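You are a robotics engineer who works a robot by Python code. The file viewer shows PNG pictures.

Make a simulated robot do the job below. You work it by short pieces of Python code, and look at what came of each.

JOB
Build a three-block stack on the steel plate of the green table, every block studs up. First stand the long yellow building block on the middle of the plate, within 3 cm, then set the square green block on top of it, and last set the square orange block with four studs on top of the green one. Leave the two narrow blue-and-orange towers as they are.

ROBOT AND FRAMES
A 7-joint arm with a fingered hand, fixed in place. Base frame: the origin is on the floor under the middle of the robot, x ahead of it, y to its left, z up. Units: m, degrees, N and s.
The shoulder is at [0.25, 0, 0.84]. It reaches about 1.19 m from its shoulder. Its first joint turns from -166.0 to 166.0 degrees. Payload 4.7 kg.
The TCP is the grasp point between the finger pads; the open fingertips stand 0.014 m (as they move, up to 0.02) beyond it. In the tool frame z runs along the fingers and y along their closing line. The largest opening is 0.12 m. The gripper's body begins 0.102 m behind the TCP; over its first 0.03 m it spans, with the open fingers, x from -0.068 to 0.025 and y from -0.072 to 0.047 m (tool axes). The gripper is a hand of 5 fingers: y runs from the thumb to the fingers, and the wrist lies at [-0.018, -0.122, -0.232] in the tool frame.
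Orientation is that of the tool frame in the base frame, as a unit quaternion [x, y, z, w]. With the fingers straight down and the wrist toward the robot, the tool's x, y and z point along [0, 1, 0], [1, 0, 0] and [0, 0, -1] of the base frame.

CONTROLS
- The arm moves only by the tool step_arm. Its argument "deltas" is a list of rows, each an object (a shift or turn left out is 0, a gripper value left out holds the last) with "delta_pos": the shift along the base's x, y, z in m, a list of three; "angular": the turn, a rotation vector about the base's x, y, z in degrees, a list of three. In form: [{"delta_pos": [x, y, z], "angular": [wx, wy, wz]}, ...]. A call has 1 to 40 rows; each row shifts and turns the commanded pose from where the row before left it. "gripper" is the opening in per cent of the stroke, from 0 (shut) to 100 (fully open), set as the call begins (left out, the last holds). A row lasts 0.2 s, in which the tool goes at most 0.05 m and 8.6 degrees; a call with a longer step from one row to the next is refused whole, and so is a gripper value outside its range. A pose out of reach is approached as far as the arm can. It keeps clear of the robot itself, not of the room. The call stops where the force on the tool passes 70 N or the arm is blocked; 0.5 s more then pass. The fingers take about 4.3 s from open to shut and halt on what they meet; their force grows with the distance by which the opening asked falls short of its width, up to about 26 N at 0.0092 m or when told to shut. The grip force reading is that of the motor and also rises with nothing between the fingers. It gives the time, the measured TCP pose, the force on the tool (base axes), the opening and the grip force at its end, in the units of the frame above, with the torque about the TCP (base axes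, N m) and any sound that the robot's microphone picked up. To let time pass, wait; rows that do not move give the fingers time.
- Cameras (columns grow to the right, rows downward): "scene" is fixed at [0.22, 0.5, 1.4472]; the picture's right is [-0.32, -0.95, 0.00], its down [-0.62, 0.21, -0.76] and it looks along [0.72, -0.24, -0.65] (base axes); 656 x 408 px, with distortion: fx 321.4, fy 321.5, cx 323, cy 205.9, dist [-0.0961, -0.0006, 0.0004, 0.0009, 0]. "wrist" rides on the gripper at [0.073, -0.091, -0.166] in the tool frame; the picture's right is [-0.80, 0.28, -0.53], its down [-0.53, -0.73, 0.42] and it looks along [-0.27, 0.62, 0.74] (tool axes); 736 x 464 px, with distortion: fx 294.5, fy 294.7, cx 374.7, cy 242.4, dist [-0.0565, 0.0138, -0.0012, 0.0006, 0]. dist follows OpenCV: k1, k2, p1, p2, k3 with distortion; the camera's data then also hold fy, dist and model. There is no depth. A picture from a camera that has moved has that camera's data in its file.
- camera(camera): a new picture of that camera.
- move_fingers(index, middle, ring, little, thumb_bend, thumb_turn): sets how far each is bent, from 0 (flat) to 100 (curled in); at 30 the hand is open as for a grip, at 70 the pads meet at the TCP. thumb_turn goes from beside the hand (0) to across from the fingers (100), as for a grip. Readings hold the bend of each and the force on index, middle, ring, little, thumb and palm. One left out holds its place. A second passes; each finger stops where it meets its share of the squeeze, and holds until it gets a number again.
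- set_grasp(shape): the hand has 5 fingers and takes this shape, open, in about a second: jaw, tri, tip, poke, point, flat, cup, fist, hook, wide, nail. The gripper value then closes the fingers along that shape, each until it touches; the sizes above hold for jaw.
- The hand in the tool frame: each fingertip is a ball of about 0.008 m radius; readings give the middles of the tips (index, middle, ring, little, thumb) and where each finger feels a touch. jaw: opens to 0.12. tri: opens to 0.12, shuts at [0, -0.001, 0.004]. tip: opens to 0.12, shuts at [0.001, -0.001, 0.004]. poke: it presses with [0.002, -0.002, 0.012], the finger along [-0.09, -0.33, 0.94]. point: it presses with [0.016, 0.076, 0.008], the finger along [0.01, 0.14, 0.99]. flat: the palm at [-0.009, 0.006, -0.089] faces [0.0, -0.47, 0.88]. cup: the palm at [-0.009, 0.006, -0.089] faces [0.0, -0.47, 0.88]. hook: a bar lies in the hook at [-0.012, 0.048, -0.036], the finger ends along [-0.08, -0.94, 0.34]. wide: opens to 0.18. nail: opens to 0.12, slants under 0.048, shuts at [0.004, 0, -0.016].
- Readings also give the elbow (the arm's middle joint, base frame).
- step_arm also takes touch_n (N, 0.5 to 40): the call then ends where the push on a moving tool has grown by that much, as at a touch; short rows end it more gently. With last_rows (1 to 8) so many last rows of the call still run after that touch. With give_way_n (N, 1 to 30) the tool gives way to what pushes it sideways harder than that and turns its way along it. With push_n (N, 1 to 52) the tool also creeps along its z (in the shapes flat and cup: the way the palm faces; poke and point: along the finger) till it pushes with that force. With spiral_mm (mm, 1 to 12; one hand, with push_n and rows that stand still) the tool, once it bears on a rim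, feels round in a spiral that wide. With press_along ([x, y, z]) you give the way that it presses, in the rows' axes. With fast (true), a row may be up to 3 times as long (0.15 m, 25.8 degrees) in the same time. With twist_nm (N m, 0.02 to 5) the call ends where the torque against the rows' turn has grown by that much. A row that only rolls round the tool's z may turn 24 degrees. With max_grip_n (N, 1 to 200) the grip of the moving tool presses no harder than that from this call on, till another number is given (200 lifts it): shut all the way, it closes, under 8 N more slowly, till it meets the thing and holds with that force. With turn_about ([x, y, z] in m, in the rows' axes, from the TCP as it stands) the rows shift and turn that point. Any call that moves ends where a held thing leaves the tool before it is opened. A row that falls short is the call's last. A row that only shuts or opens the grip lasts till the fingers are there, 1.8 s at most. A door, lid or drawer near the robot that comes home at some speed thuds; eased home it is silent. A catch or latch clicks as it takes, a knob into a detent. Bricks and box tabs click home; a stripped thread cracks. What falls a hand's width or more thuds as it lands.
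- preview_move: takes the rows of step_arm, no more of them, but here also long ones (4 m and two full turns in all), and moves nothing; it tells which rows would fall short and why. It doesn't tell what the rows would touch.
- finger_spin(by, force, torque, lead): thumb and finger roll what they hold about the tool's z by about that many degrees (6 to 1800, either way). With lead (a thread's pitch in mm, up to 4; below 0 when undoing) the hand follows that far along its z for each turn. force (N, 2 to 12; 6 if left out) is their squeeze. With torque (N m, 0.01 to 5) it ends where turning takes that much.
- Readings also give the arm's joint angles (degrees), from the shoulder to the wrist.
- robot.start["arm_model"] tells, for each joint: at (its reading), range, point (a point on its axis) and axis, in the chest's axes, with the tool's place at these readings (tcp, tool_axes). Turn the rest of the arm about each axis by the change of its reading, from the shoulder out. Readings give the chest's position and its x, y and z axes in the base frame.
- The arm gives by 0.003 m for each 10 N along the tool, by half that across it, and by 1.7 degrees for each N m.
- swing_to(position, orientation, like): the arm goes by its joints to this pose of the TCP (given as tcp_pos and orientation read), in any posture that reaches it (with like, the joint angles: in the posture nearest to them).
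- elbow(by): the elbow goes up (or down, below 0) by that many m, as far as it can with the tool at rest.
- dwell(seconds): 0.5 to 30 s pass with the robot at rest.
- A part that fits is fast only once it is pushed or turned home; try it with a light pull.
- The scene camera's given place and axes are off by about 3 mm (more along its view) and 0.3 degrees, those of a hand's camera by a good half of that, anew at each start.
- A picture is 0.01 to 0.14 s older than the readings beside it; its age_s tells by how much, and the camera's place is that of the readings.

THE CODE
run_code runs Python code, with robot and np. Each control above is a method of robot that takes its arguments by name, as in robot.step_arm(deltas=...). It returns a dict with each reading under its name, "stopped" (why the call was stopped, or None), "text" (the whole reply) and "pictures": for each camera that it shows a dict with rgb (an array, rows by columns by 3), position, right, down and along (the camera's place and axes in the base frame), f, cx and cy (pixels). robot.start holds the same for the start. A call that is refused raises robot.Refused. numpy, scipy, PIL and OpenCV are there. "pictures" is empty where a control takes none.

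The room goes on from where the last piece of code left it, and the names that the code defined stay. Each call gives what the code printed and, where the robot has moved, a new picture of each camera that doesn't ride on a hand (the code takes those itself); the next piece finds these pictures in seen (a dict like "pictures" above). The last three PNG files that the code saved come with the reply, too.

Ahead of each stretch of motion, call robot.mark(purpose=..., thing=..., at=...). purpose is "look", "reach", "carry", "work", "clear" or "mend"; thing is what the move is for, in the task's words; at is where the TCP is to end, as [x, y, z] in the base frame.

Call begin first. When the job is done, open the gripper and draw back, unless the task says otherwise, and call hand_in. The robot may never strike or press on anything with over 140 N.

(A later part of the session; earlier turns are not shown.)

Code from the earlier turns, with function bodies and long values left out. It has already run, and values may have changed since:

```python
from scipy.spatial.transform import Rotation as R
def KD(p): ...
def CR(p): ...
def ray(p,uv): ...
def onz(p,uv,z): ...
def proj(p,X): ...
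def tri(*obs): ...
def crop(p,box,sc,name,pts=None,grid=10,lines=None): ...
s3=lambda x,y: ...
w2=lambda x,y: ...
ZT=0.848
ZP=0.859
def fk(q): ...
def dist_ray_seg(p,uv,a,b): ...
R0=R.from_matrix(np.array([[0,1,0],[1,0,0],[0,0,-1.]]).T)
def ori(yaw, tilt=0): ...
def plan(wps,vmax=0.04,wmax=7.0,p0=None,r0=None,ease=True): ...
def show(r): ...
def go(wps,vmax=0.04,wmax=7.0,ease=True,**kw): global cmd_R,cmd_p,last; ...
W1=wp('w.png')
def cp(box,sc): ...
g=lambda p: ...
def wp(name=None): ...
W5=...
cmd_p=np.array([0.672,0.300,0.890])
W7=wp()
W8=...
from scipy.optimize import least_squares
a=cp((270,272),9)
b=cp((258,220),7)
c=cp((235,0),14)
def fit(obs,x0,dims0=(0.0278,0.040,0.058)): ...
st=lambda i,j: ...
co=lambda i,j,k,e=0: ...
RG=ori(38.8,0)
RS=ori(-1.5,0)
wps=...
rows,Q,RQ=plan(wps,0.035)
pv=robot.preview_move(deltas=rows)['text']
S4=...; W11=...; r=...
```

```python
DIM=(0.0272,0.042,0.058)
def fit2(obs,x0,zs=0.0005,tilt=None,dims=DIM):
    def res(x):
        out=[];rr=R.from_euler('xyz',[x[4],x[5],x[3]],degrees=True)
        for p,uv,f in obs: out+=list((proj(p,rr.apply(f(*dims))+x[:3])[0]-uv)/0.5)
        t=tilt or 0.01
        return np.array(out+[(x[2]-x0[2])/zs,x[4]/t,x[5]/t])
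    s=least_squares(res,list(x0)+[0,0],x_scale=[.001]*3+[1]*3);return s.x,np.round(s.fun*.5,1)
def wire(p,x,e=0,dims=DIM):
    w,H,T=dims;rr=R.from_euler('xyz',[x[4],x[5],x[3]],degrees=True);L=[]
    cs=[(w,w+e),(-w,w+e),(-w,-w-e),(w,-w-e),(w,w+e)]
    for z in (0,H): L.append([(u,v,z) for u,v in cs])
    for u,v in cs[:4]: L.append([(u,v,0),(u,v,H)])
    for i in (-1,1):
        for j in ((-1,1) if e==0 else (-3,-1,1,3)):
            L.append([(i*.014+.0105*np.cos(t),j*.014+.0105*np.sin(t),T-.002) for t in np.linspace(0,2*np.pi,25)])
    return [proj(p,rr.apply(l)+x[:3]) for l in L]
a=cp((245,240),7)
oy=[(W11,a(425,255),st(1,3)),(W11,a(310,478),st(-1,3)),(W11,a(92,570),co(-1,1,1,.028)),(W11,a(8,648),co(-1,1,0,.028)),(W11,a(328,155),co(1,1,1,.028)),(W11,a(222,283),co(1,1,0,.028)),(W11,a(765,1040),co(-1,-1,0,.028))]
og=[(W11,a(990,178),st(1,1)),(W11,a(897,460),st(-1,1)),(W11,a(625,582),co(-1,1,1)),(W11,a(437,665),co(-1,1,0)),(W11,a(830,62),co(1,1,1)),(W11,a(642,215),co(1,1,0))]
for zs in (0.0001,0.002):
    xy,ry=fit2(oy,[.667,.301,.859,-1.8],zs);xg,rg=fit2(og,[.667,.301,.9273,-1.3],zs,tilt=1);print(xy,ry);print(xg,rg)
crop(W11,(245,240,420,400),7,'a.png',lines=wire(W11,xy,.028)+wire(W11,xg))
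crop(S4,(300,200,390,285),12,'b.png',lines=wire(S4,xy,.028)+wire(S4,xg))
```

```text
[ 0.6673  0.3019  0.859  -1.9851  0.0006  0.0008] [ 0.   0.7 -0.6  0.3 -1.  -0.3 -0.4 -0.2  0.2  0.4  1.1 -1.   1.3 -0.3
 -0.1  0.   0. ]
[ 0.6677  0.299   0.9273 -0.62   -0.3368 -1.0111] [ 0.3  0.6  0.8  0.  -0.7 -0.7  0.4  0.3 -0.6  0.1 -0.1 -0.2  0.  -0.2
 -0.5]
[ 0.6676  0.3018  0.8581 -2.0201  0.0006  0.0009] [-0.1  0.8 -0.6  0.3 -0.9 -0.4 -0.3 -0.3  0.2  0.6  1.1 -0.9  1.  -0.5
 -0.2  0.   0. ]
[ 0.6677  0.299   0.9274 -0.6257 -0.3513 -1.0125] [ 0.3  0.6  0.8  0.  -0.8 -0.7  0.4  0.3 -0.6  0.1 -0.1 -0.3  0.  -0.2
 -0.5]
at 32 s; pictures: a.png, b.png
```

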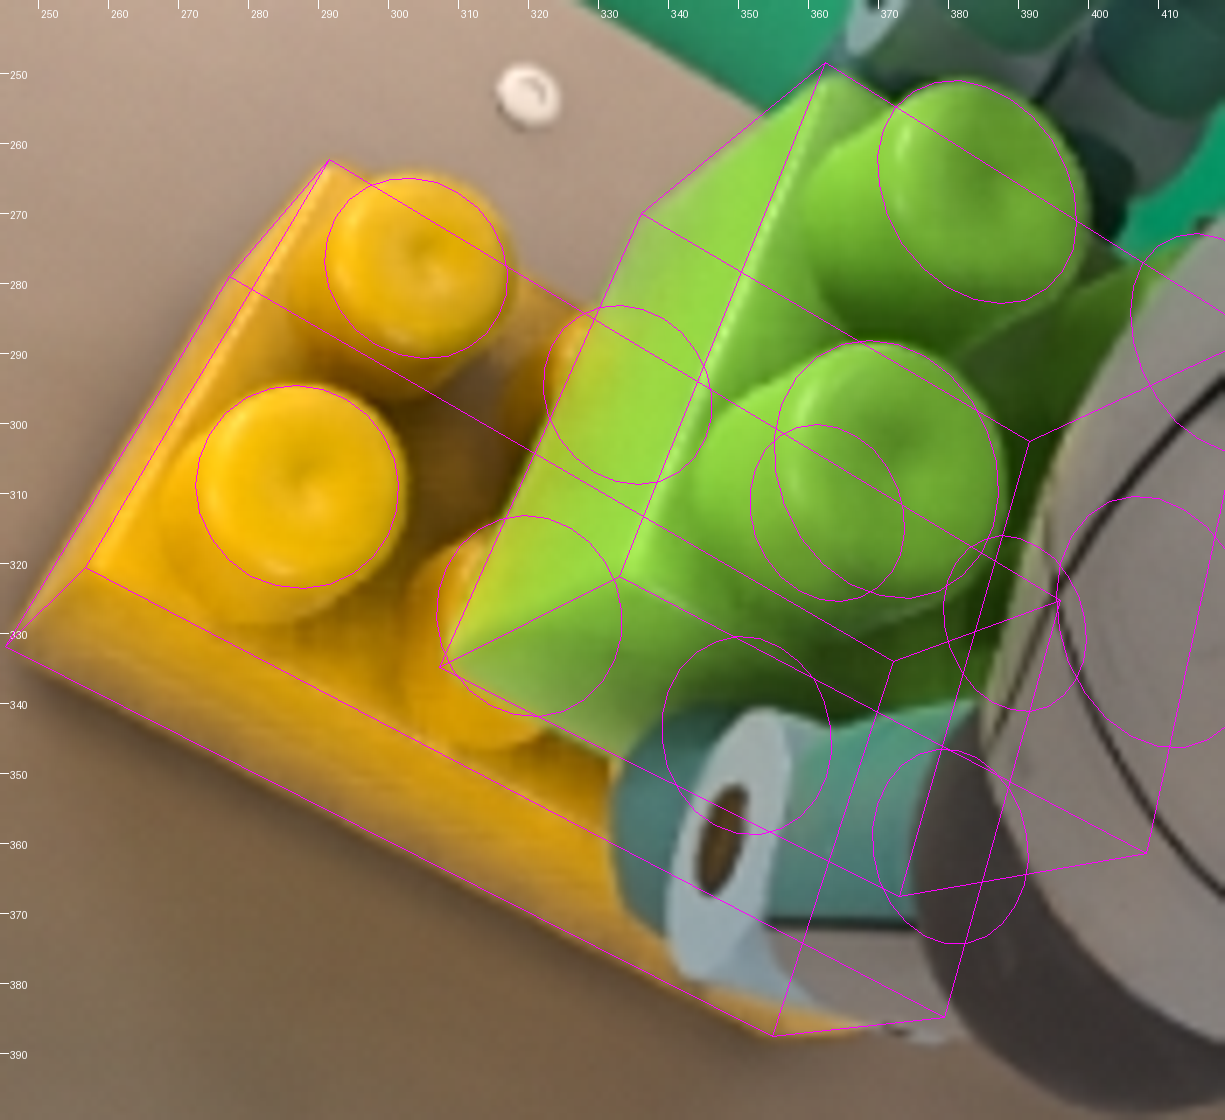

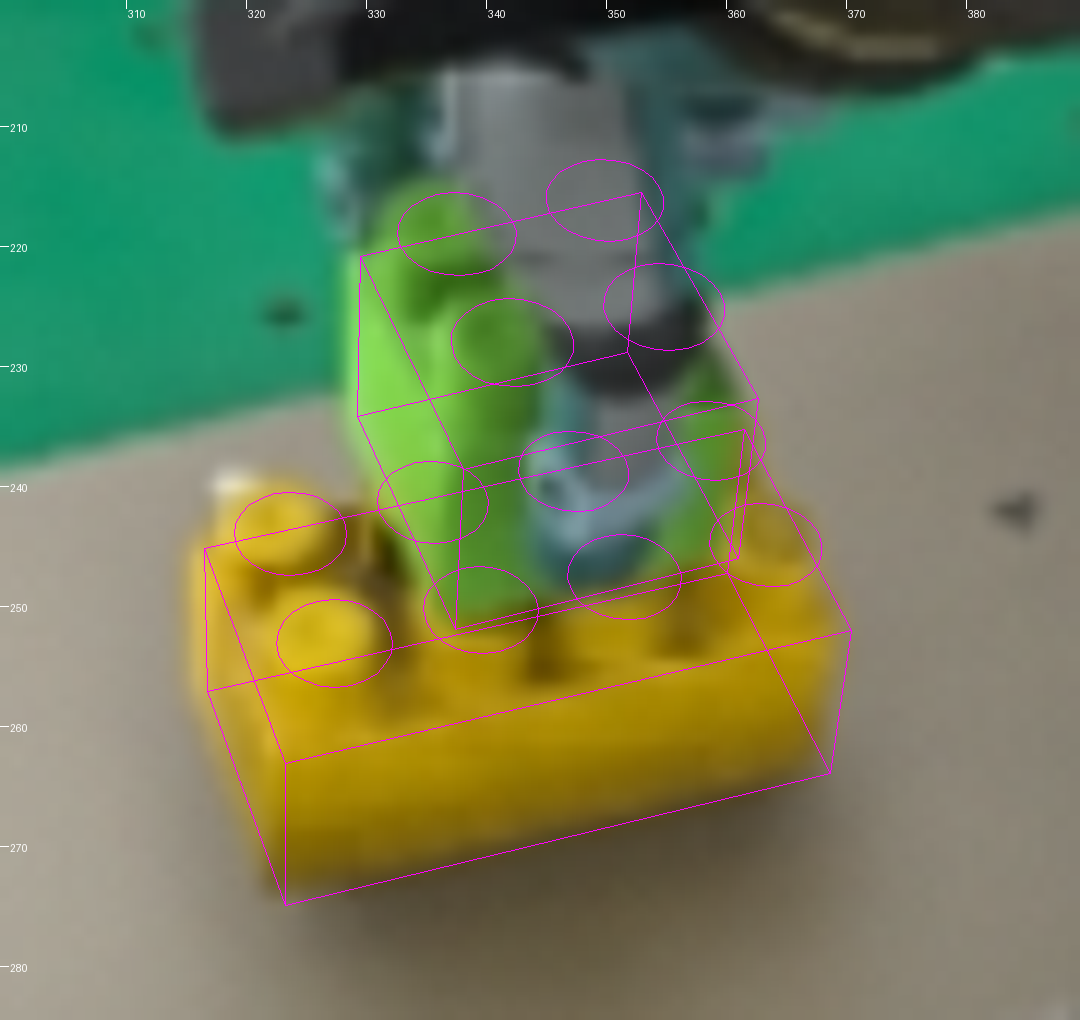

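```python
tgt=np.array([0.6678-0.0002,0.3006+0.0028])
RS=ori(-2.5,0)
r=go([((0.6678,0.3034,0.949),RS)],0.005,ease=False)
e=tgt-np.array(r['tcp_pos'][:2]);print('left',e)
W12=wp('w.png')
if np.linalg.norm(e)<0.003 and r['tcp_pos'][2]>0.945:
    e=e*0.7
    last=r=robot.step_arm(deltas=[{'delta_pos':[e[0],e[1],-0.002]}]+[{'delta_pos':[0,0,-0.003]}]*8,touch_n=5);print(r['text'])
    cmd_p=np.array([cmd_p[0]+e[0],cmd_p[1]+e[1],r['tcp_pos'][2]])
    W13=wp('w.png');S4=robot.camera(camera='scene')['pictures']['scene']
    crop(W13,(245,230,420,390),7,'a.png');crop(S4,(300,200,390,285),12,'b.png')
```

```text
{'stopped': None, 'time': 32.6, 'tcp_pos': [0.6675, 0.3029, 0.949], 'orientation': [0.723, 0.691, -0.002, 0.001], 'force': [0.0, -0.5, -0.2], 'moment': [0.01, 0.02, -0.02], 'finger_gap': 0.0471, 'grasp_force': 25.9, 'finger forces': [11.6, 12.3, 0.0, 0.0, 23.7, 0.0], 'joint angles': [-44.7, -14.1, 18.4, 109.4, -38.1, 46.1, 69.2], 'elbow': [0.2505, -0.0014, 1.3138]}
err [-0.0003 -0.0005  0.    ] [-0.2412  0.0863 -0.0929]
left [0.0001 0.0005]
time: 35.1
tcp_pos: [0.6684, 0.305, 0.9294]
orientation: [0.723, 0.691, -0.002, 0.001]
force: [-0.1, -0.6, -0.3]
moment: [0.01, 0.04, 0.01]
finger_gap: 0.0457
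grasp_force: 25.8
shape: tri
bend: [54.0, 54.0, 100.0, 100.0, 55.0, 100.0]
finger forces: [12.5, 13.3, 0.1, 0.0, 25.7, 0.1]
fingertips: [[0.0106, 0.0323, 0.0045], [-0.0096, 0.0326, 0.0046], [-0.0298, -0.0053, -0.078], [-0.0439, -0.0066, -0.0842], [-0.0004, -0.0345, 0.0032]]
touch: [[0.0106, 0.0267, 0.0047], [-0.0107, 0.0272, 0.0043], -, -, [-0.0001, -0.028, 0.0033]]
joint angles: [-44.7, -12.0, 16.5, 112.1, -39.8, 43.9, 71.7]
elbow: [0.2591, 0.0078, 1.3183]
joints allow a turn about the tool's z of: [130.0, -30.0]
chest position: [0.2503, -0.0008, 0.8397]
chest axes: [[1.0, 0.0, -0.0001], [0.0, 1.0, -0.0001], [0.0001, 0.0001, 1.0]]
stopped in row 9: the force on the tool changed by as much as was asked; the commanded pose now lies on the row's line, as far along as the tool got
at 35 s; pictures: scene, w.png, a.png, b.png
```

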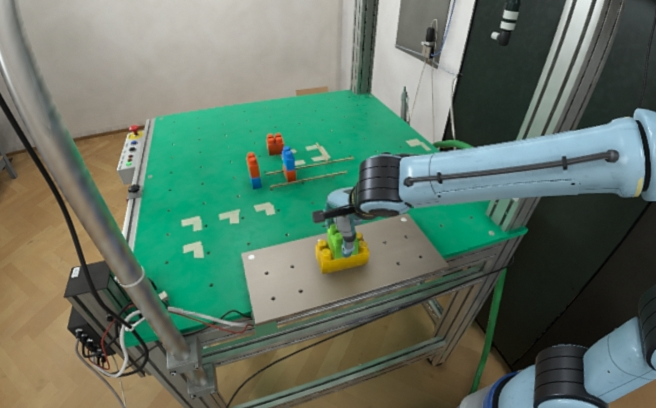

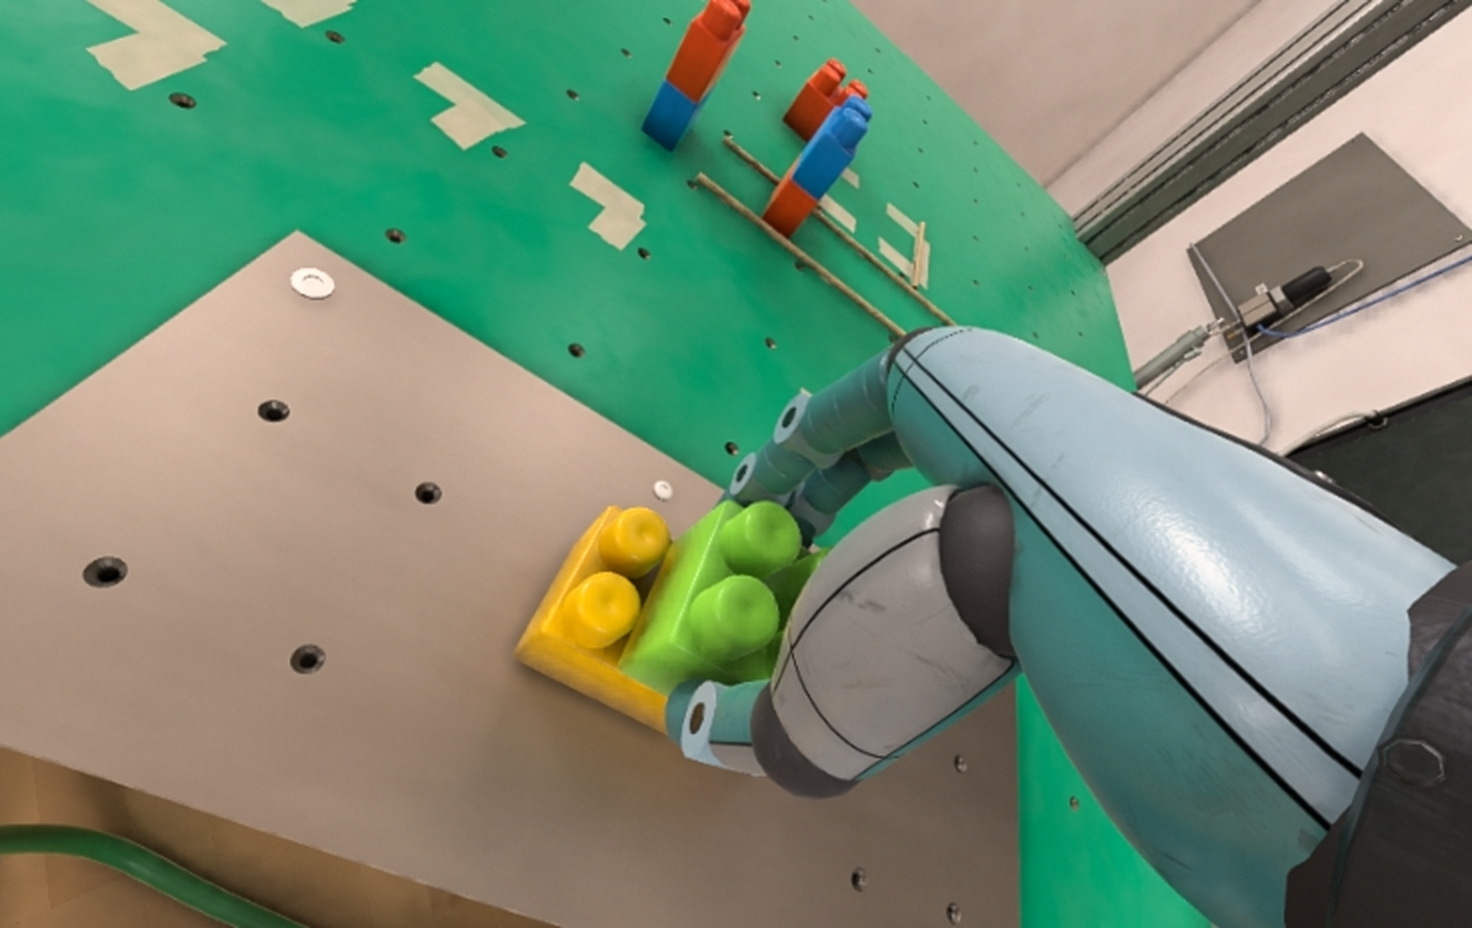

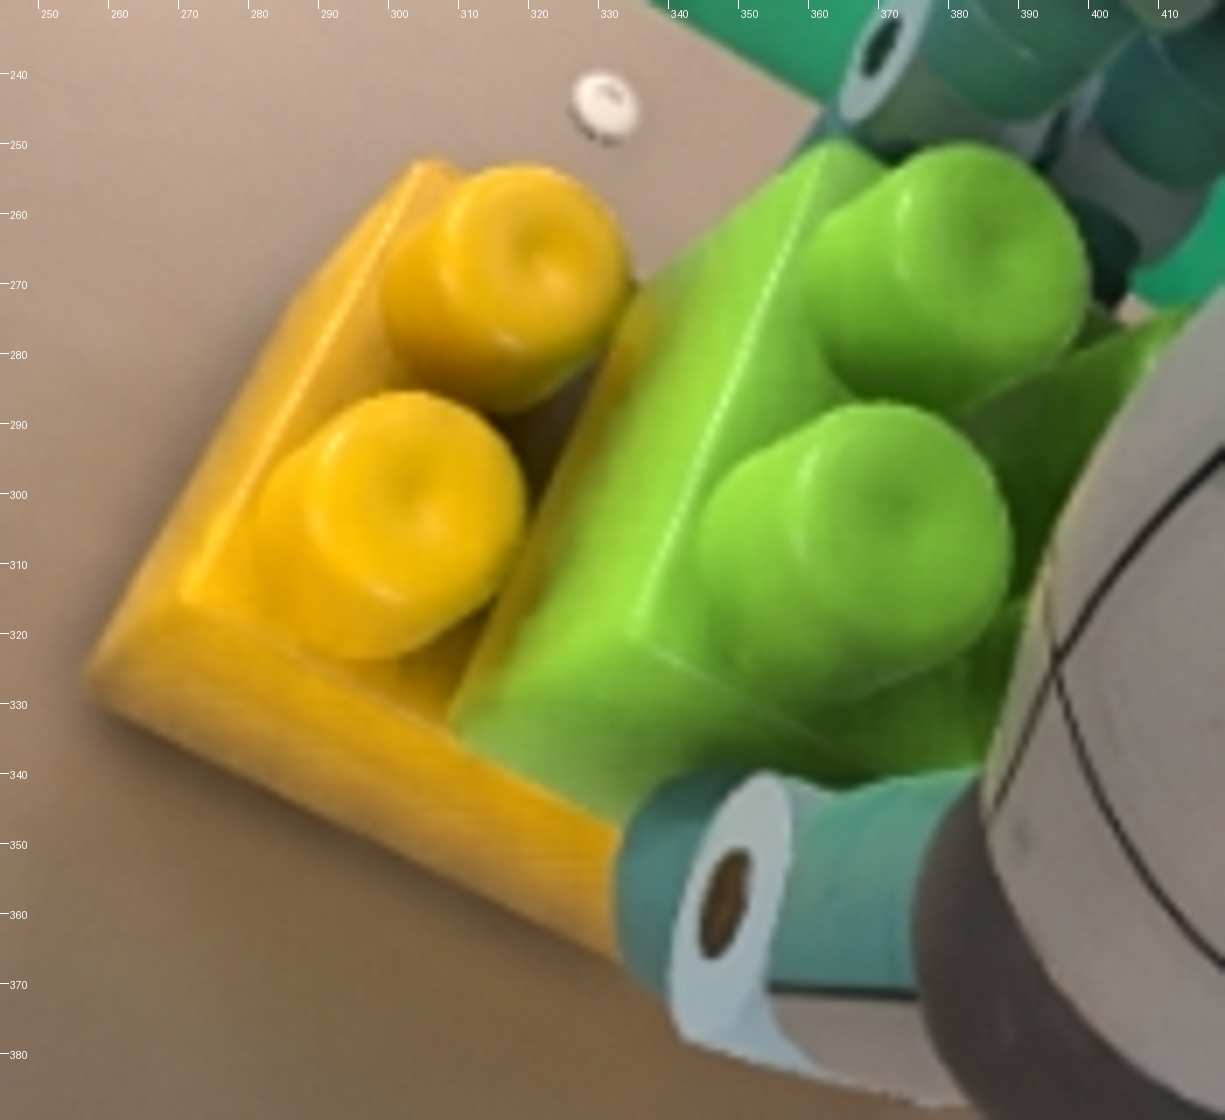

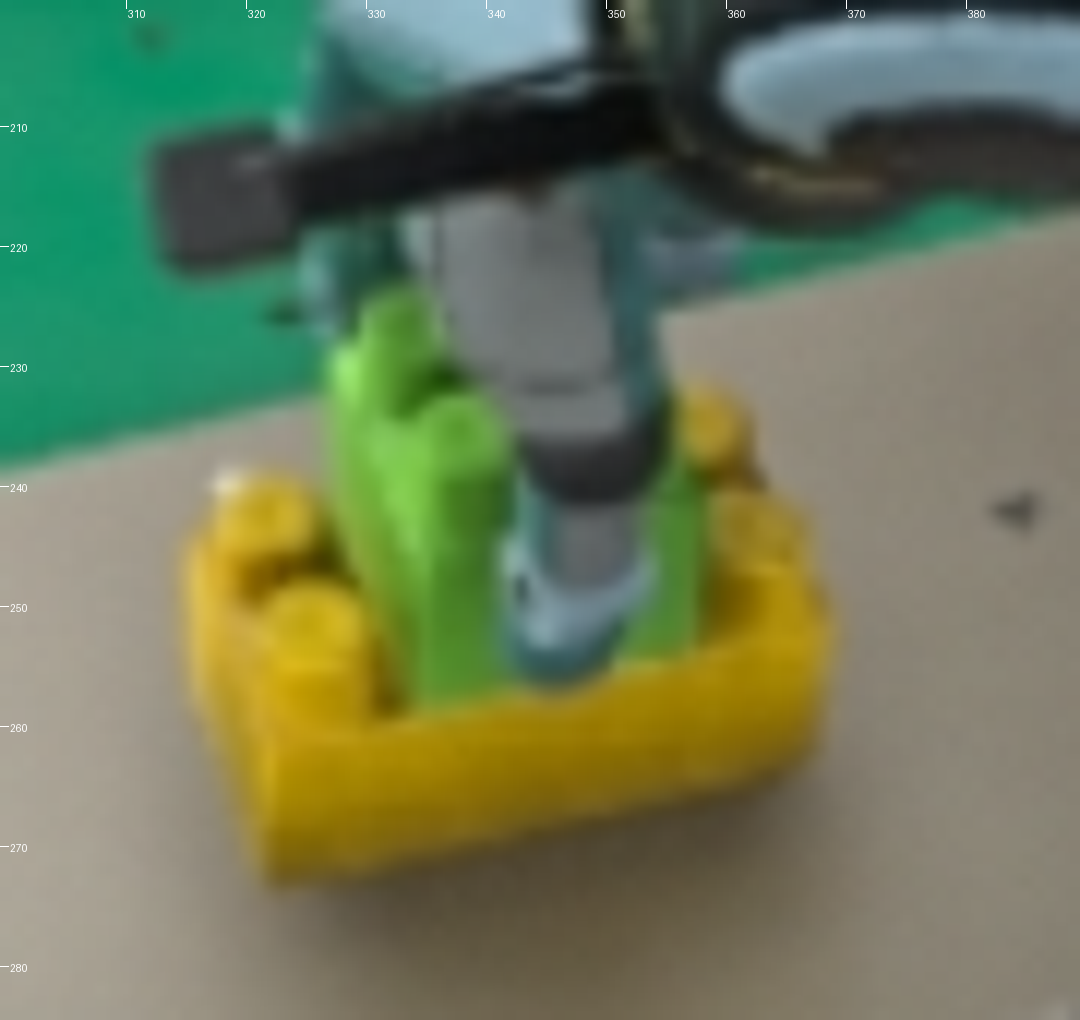

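```python
robot.mark(purpose='work',thing='square green block',at=[0.668,0.305,0.928])
last=r=robot.step_arm(deltas=[{'delta_pos':[0,0,0]}]*4,push_n=15);print(r['text'])
W14=wp();S4=robot.camera(camera='scene')['pictures']['scene']
crop(W14,(245,230,420,390),7,'a.png');crop(S4,(300,200,390,285),12,'b.png')
```

```text
time: 36.3
tcp_pos: [0.6693, 0.3052, 0.9294]
orientation: [0.723, 0.691, 0.003, -0.001]
force: [-0.9, -1.0, 15.3]
mean force: [-1.06, -1.23, 11.47]
moment: [-0.04, 0.17, 0.0]
finger_gap: 0.0455
grasp_force: 26.6
shape: tri
bend: [54.0, 54.0, 100.0, 100.0, 55.0, 100.0]
finger forces: [12.5, 13.7, 0.0, 0.0, 27.5, 0.0]
fingertips: [[0.0106, 0.0323, 0.0045], [-0.0116, 0.0332, 0.0055], [-0.0298, -0.0053, -0.078], [-0.0439, -0.0066, -0.0842], [-0.0001, -0.0337, 0.0025]]
touch: [[0.0108, 0.0261, 0.0046], [-0.0111, 0.0267, 0.0048], -, -, [-0.0005, -0.0279, 0.0027]]
joint angles: [-44.6, -12.1, 16.7, 112.2, -39.9, 43.3, 72.1]
elbow: [0.2595, 0.0079, 1.3184]
joints allow a turn about the tool's z of: [130.0, -20.0]
chest position: [0.25, -0.0009, 0.8398]
chest axes: [[1.0, 0.0, 0.0003], [0.0, 1.0, 0.0002], [-0.0003, -0.0002, 1.0]]
at 36 s; pictures: scene, a.png, b.png
```

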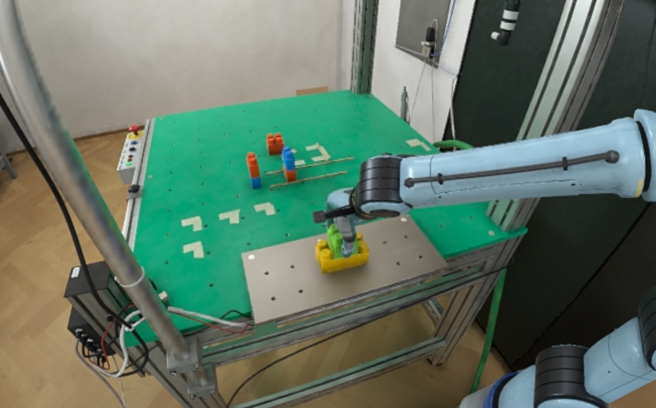

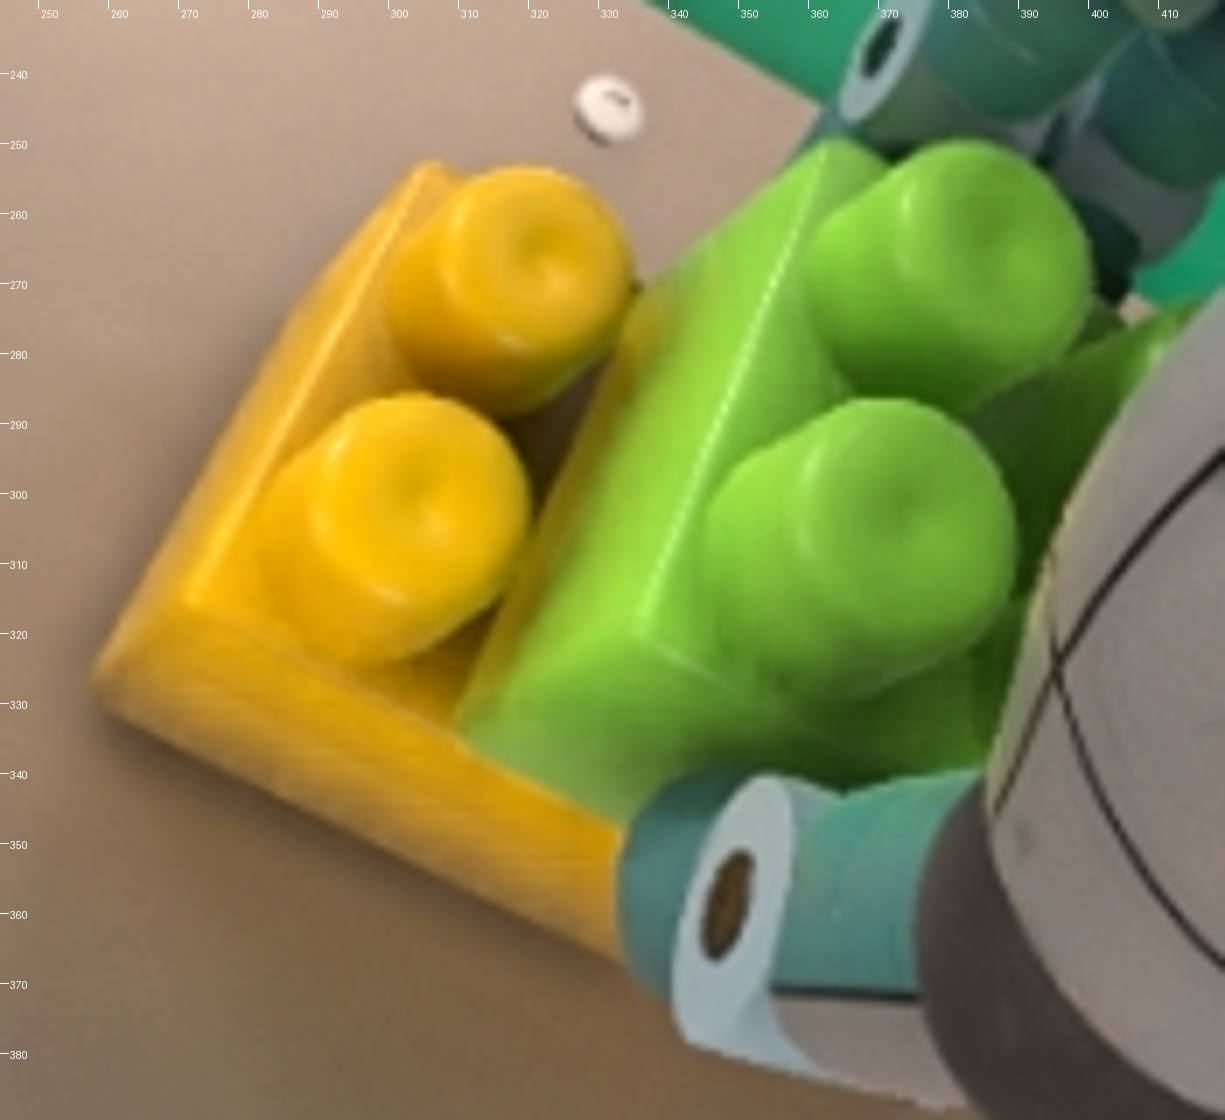

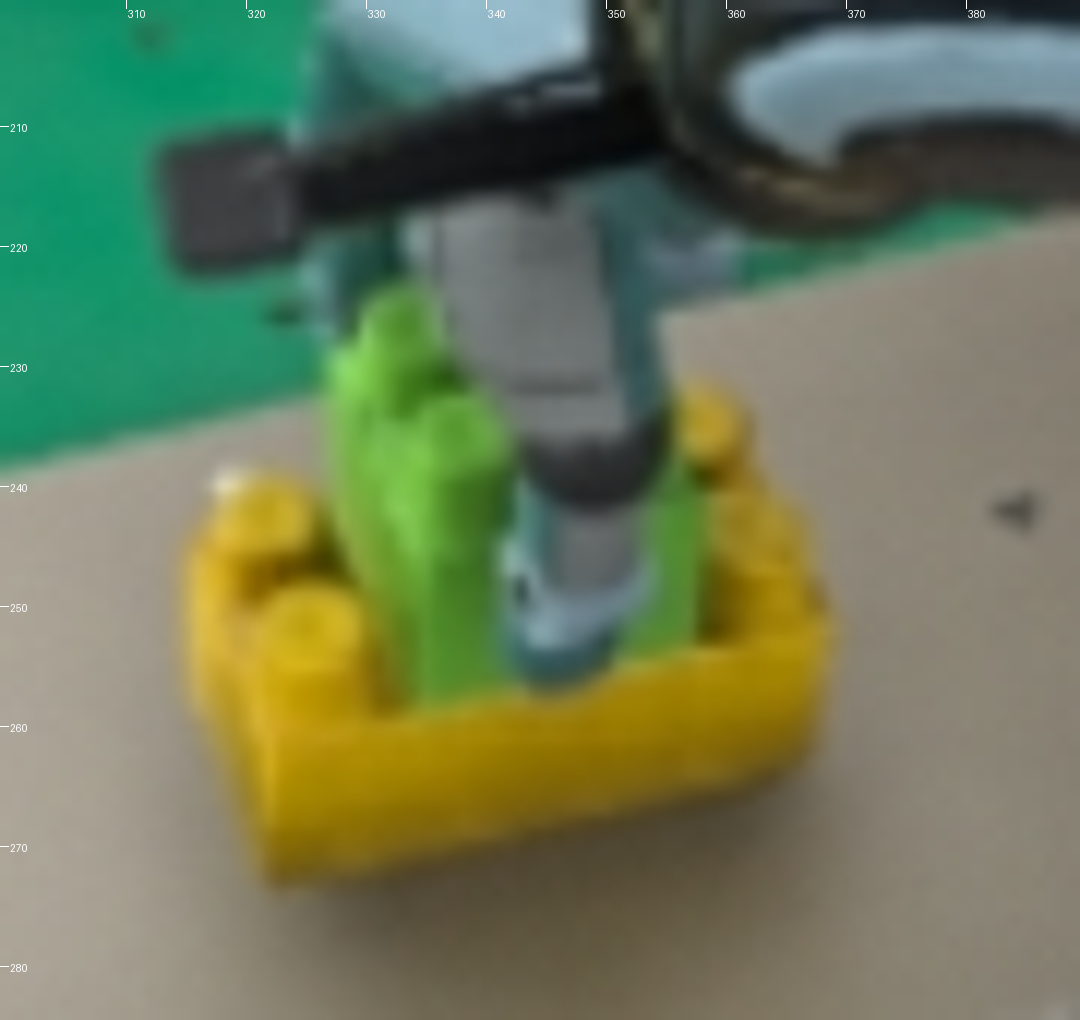

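```python
def height_on_face(p,b1,b2,tops,z=ZT):
    A=onz(p,b1,z);B=onz(p,b2,z);n=np.cross(B-A,[0,0,1]);n/=np.linalg.norm(n);out=[]
    for t in tops:
        o,d=ray(p,t);out.append((o+d*((A-o)@n)/(d@n))[2]-z)
    return np.linalg.norm(B-A),np.array(out)
c=cp((235,0),14)
print(height_on_face(W5,c(205,742),c(812,888),[c(285,255),c(560,335),c(925,440)]))
print('rise',0.9294-0.8756-(0.8912-0.8791))
crop(W11,(380,35,440,95),16,'a.png');crop(W1,(175,0,235,52),16,'b.png');crop(W11,(305,5,385,100),11,'c.png')
```

```text
(np.float64(0.05447745996770731), array([0.0417, 0.0419, 0.0424]))
rise 0.04169999999999996
at 36 s; pictures: a.png, b.png, c.png
```

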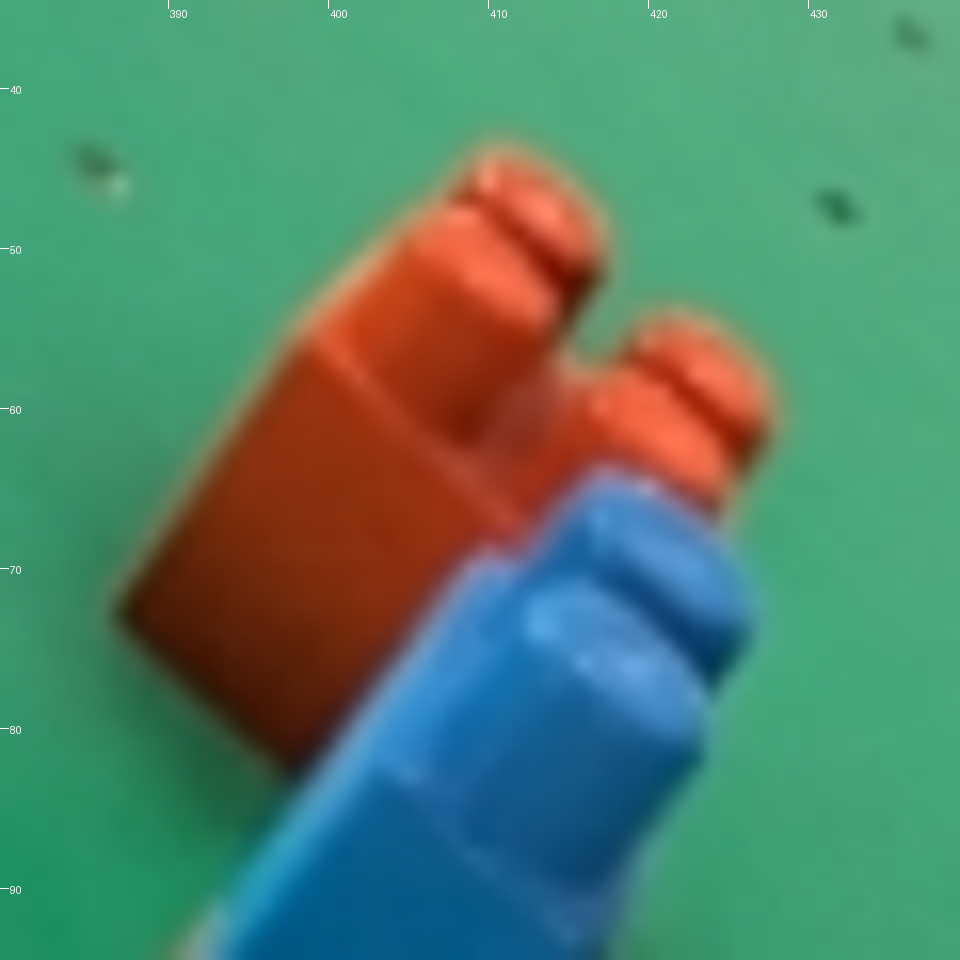

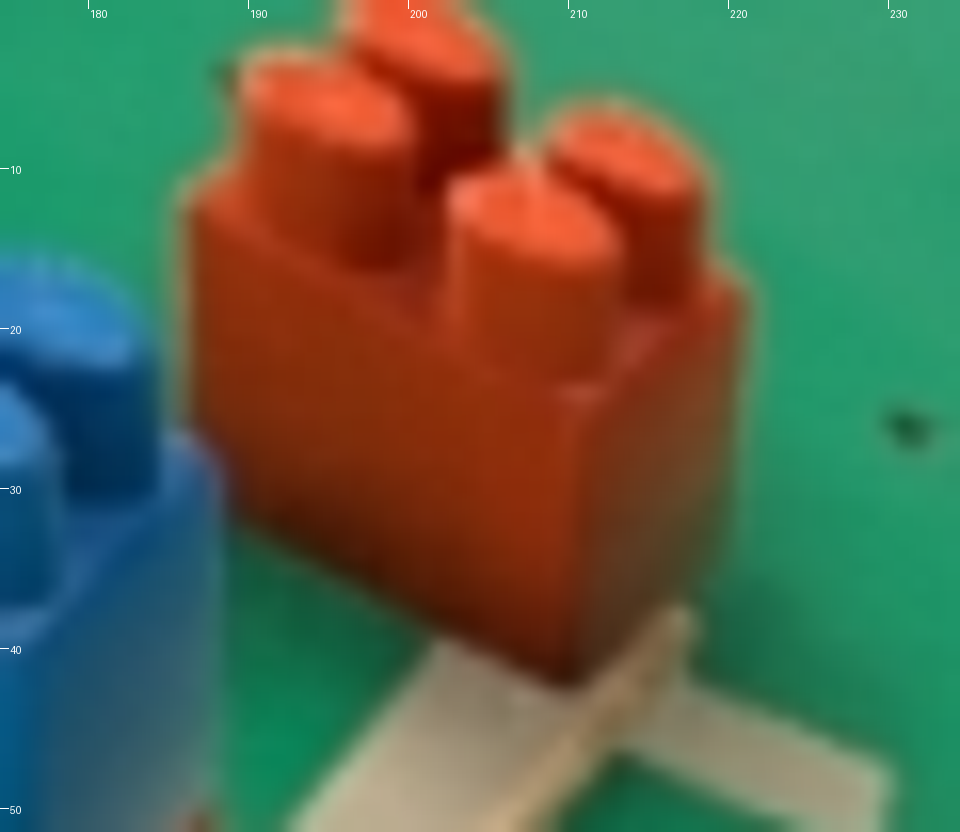

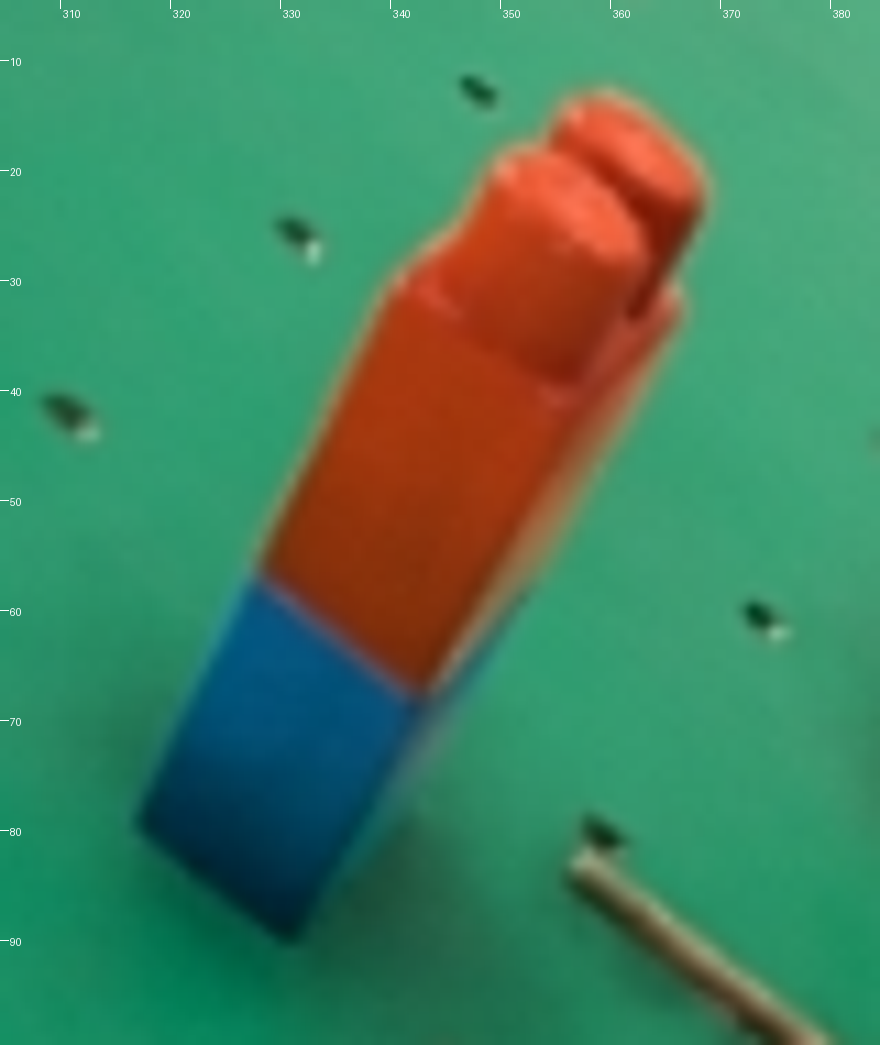

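```python
a=cp((380,35),16);b=cp((175,0),16)
oo=[(W1,b(430,35),st(1,1)),(W1,b(628,150),st(1,-1)),(W1,b(535,213),st(-1,-1)),(W1,b(325,97),st(-1,1)),(W1,b(572,700),co(-1,-1,0)),(W1,b(183,200),co(-1,1,1)),(W1,b(752,288),co(1,-1,1))]
o2=[(W11,a(535,200),st(1,1)),(W11,a(705,370),st(1,-1)),(W11,a(490,265),st(-1,1)),(W11,a(660,440),st(-1,-1)),(W11,a(108,615),co(-1,1,0)),(W11,a(303,330),co(-1,1,1))]
print(fit2(oo,[1.22,.34,ZT,-6])[0],fit2(o2,[1.22,.34,ZT,-6])[0])
def ori2(yaw,tilt,pitch): return R.from_euler('z',yaw,degrees=True)*R.from_euler('y',-pitch,degrees=True)*R0*R.from_euler('y',tilt,degrees=True)
RO=ori2(-8,12,8)
robot.mark(purpose='clear',thing='square green block',at=[0.668,0.304,0.99])
last=r=robot.step_arm(deltas=[{'delta_pos':[0,0,0]}],gripper=72);show(r)
cmd_p=np.array([0.668,0.304,r['tcp_pos'][2]])
W15=wp()
wps=[((0.669,0.304,0.985),RS),((0.78,0.31,1.04),ori2(-4,3,2)),((1.06,0.333,1.035),ori2(-7,10,7)),((1.165,0.338,0.995),RO),((1.208,0.339,0.935),RO)]
rows,Q,RQ=plan(wps+[((1.222,0.339,0.875),RO)]);pv=robot.preview_move(deltas=rows)['text'];print(len(rows),pv)
if pv.startswith('every') and r['finger_gap']>0.075:
    robot.mark(purpose='reach',thing='square orange block with four studs',at=[1.22,0.34,0.876])
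    r=go(wps);print(r['text'])
    W16=wp('w.png');crop(W16,(270,240,410,370),8,'a.png');crop(W15,(245,230,420,390),7,'b.png')
```

```text
[ 1.2221  0.3399  0.848  -5.0551 -0.0001  0.    ] [ 1.2192  0.3411  0.8478 -4.3553  0.0002  0.    ]
{'stopped': None, 'time': 39.0, 'tcp_pos': [0.6695, 0.3053, 0.9299], 'orientation': [0.723, 0.691, 0.003, -0.001], 'force': [0.1, 0.1, 0.4], 'moment': [0.03, 0.0, -0.01], 'finger_gap': 0.0853, 'grasp_force': 0.1, 'finger forces': [0.0, 0.0, 0.0, 0.0, 0.1, 0.0], 'joint angles': [-44.6, -12.2, 16.7, 112.2, -39.8, 43.4, 72.0], 'elbow': [0.2536, 0.0073, 1.3195]}
20 every row is in reach
fingertips at the last pose, as now bent (base frame): [[1.274, 0.344, 0.871], [1.273, 0.324, 0.867], [1.201, 0.299, 0.924], [1.197, 0.285, 0.929], [1.171, 0.348, 0.857]]
{'stopped': None, 'time': 43.2, 'tcp_pos': [1.2088, 0.3398, 0.9274], 'orientation': [0.744, 0.657, 0.121, -0.018], 'force': [0.8, -0.5, 0.0], 'moment': [-0.04, 0.0, -0.03], 'finger_gap': 0.0853, 'grasp_force': 0.1, 'finger forces': [0.0, 0.0, 0.0, 0.0, 0.0, 0.0], 'joint angles': [-20.2, 54.4, -0.1, 35.6, -15.0, 46.0, 37.5], 'elbow': [0.6444, 0.1469, 1.0906]}
err [ 0.0008  0.0008 -0.0076] [-0.0843  0.4195  0.0838]
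time: 43.2
tcp_pos: [1.2088, 0.3398, 0.9274]
orientation: [0.744, 0.657, 0.121, -0.018]
force: [0.8, -0.5, 0.0]
moment: [-0.04, 0.0, -0.03]
finger_gap: 0.0853
grasp_force: 0.1
shape: tri
bend: [41.0, 41.0, 95.0, 96.0, 42.0, 99.0]
finger forces: [0.0, 0.0, 0.0, 0.0, 0.0, 0.0]
fingertips: [[0.0105, 0.0513, 0.0045], [-0.0094, 0.0516, 0.0047], [-0.0298, -0.0088, -0.0659], [-0.0427, -0.0088, -0.0742], [0.0003, -0.0529, 0.0033]]
joint angles: [-20.2, 54.4, -0.1, 35.6, -15.0, 46.0, 37.5]
elbow: [0.6444, 0.1469, 1.0906]
joints allow a turn about the tool's z of: [20.0, -50.0]
chest position: [0.2503, -0.0007, 0.8397]
chest axes: [[1.0, 0.0, -0.0002], [0.0, 1.0, -0.0001], [0.0002, 0.0001, 1.0]]
at 43 s; pictures: scene, w.png, a.png, b.png
```

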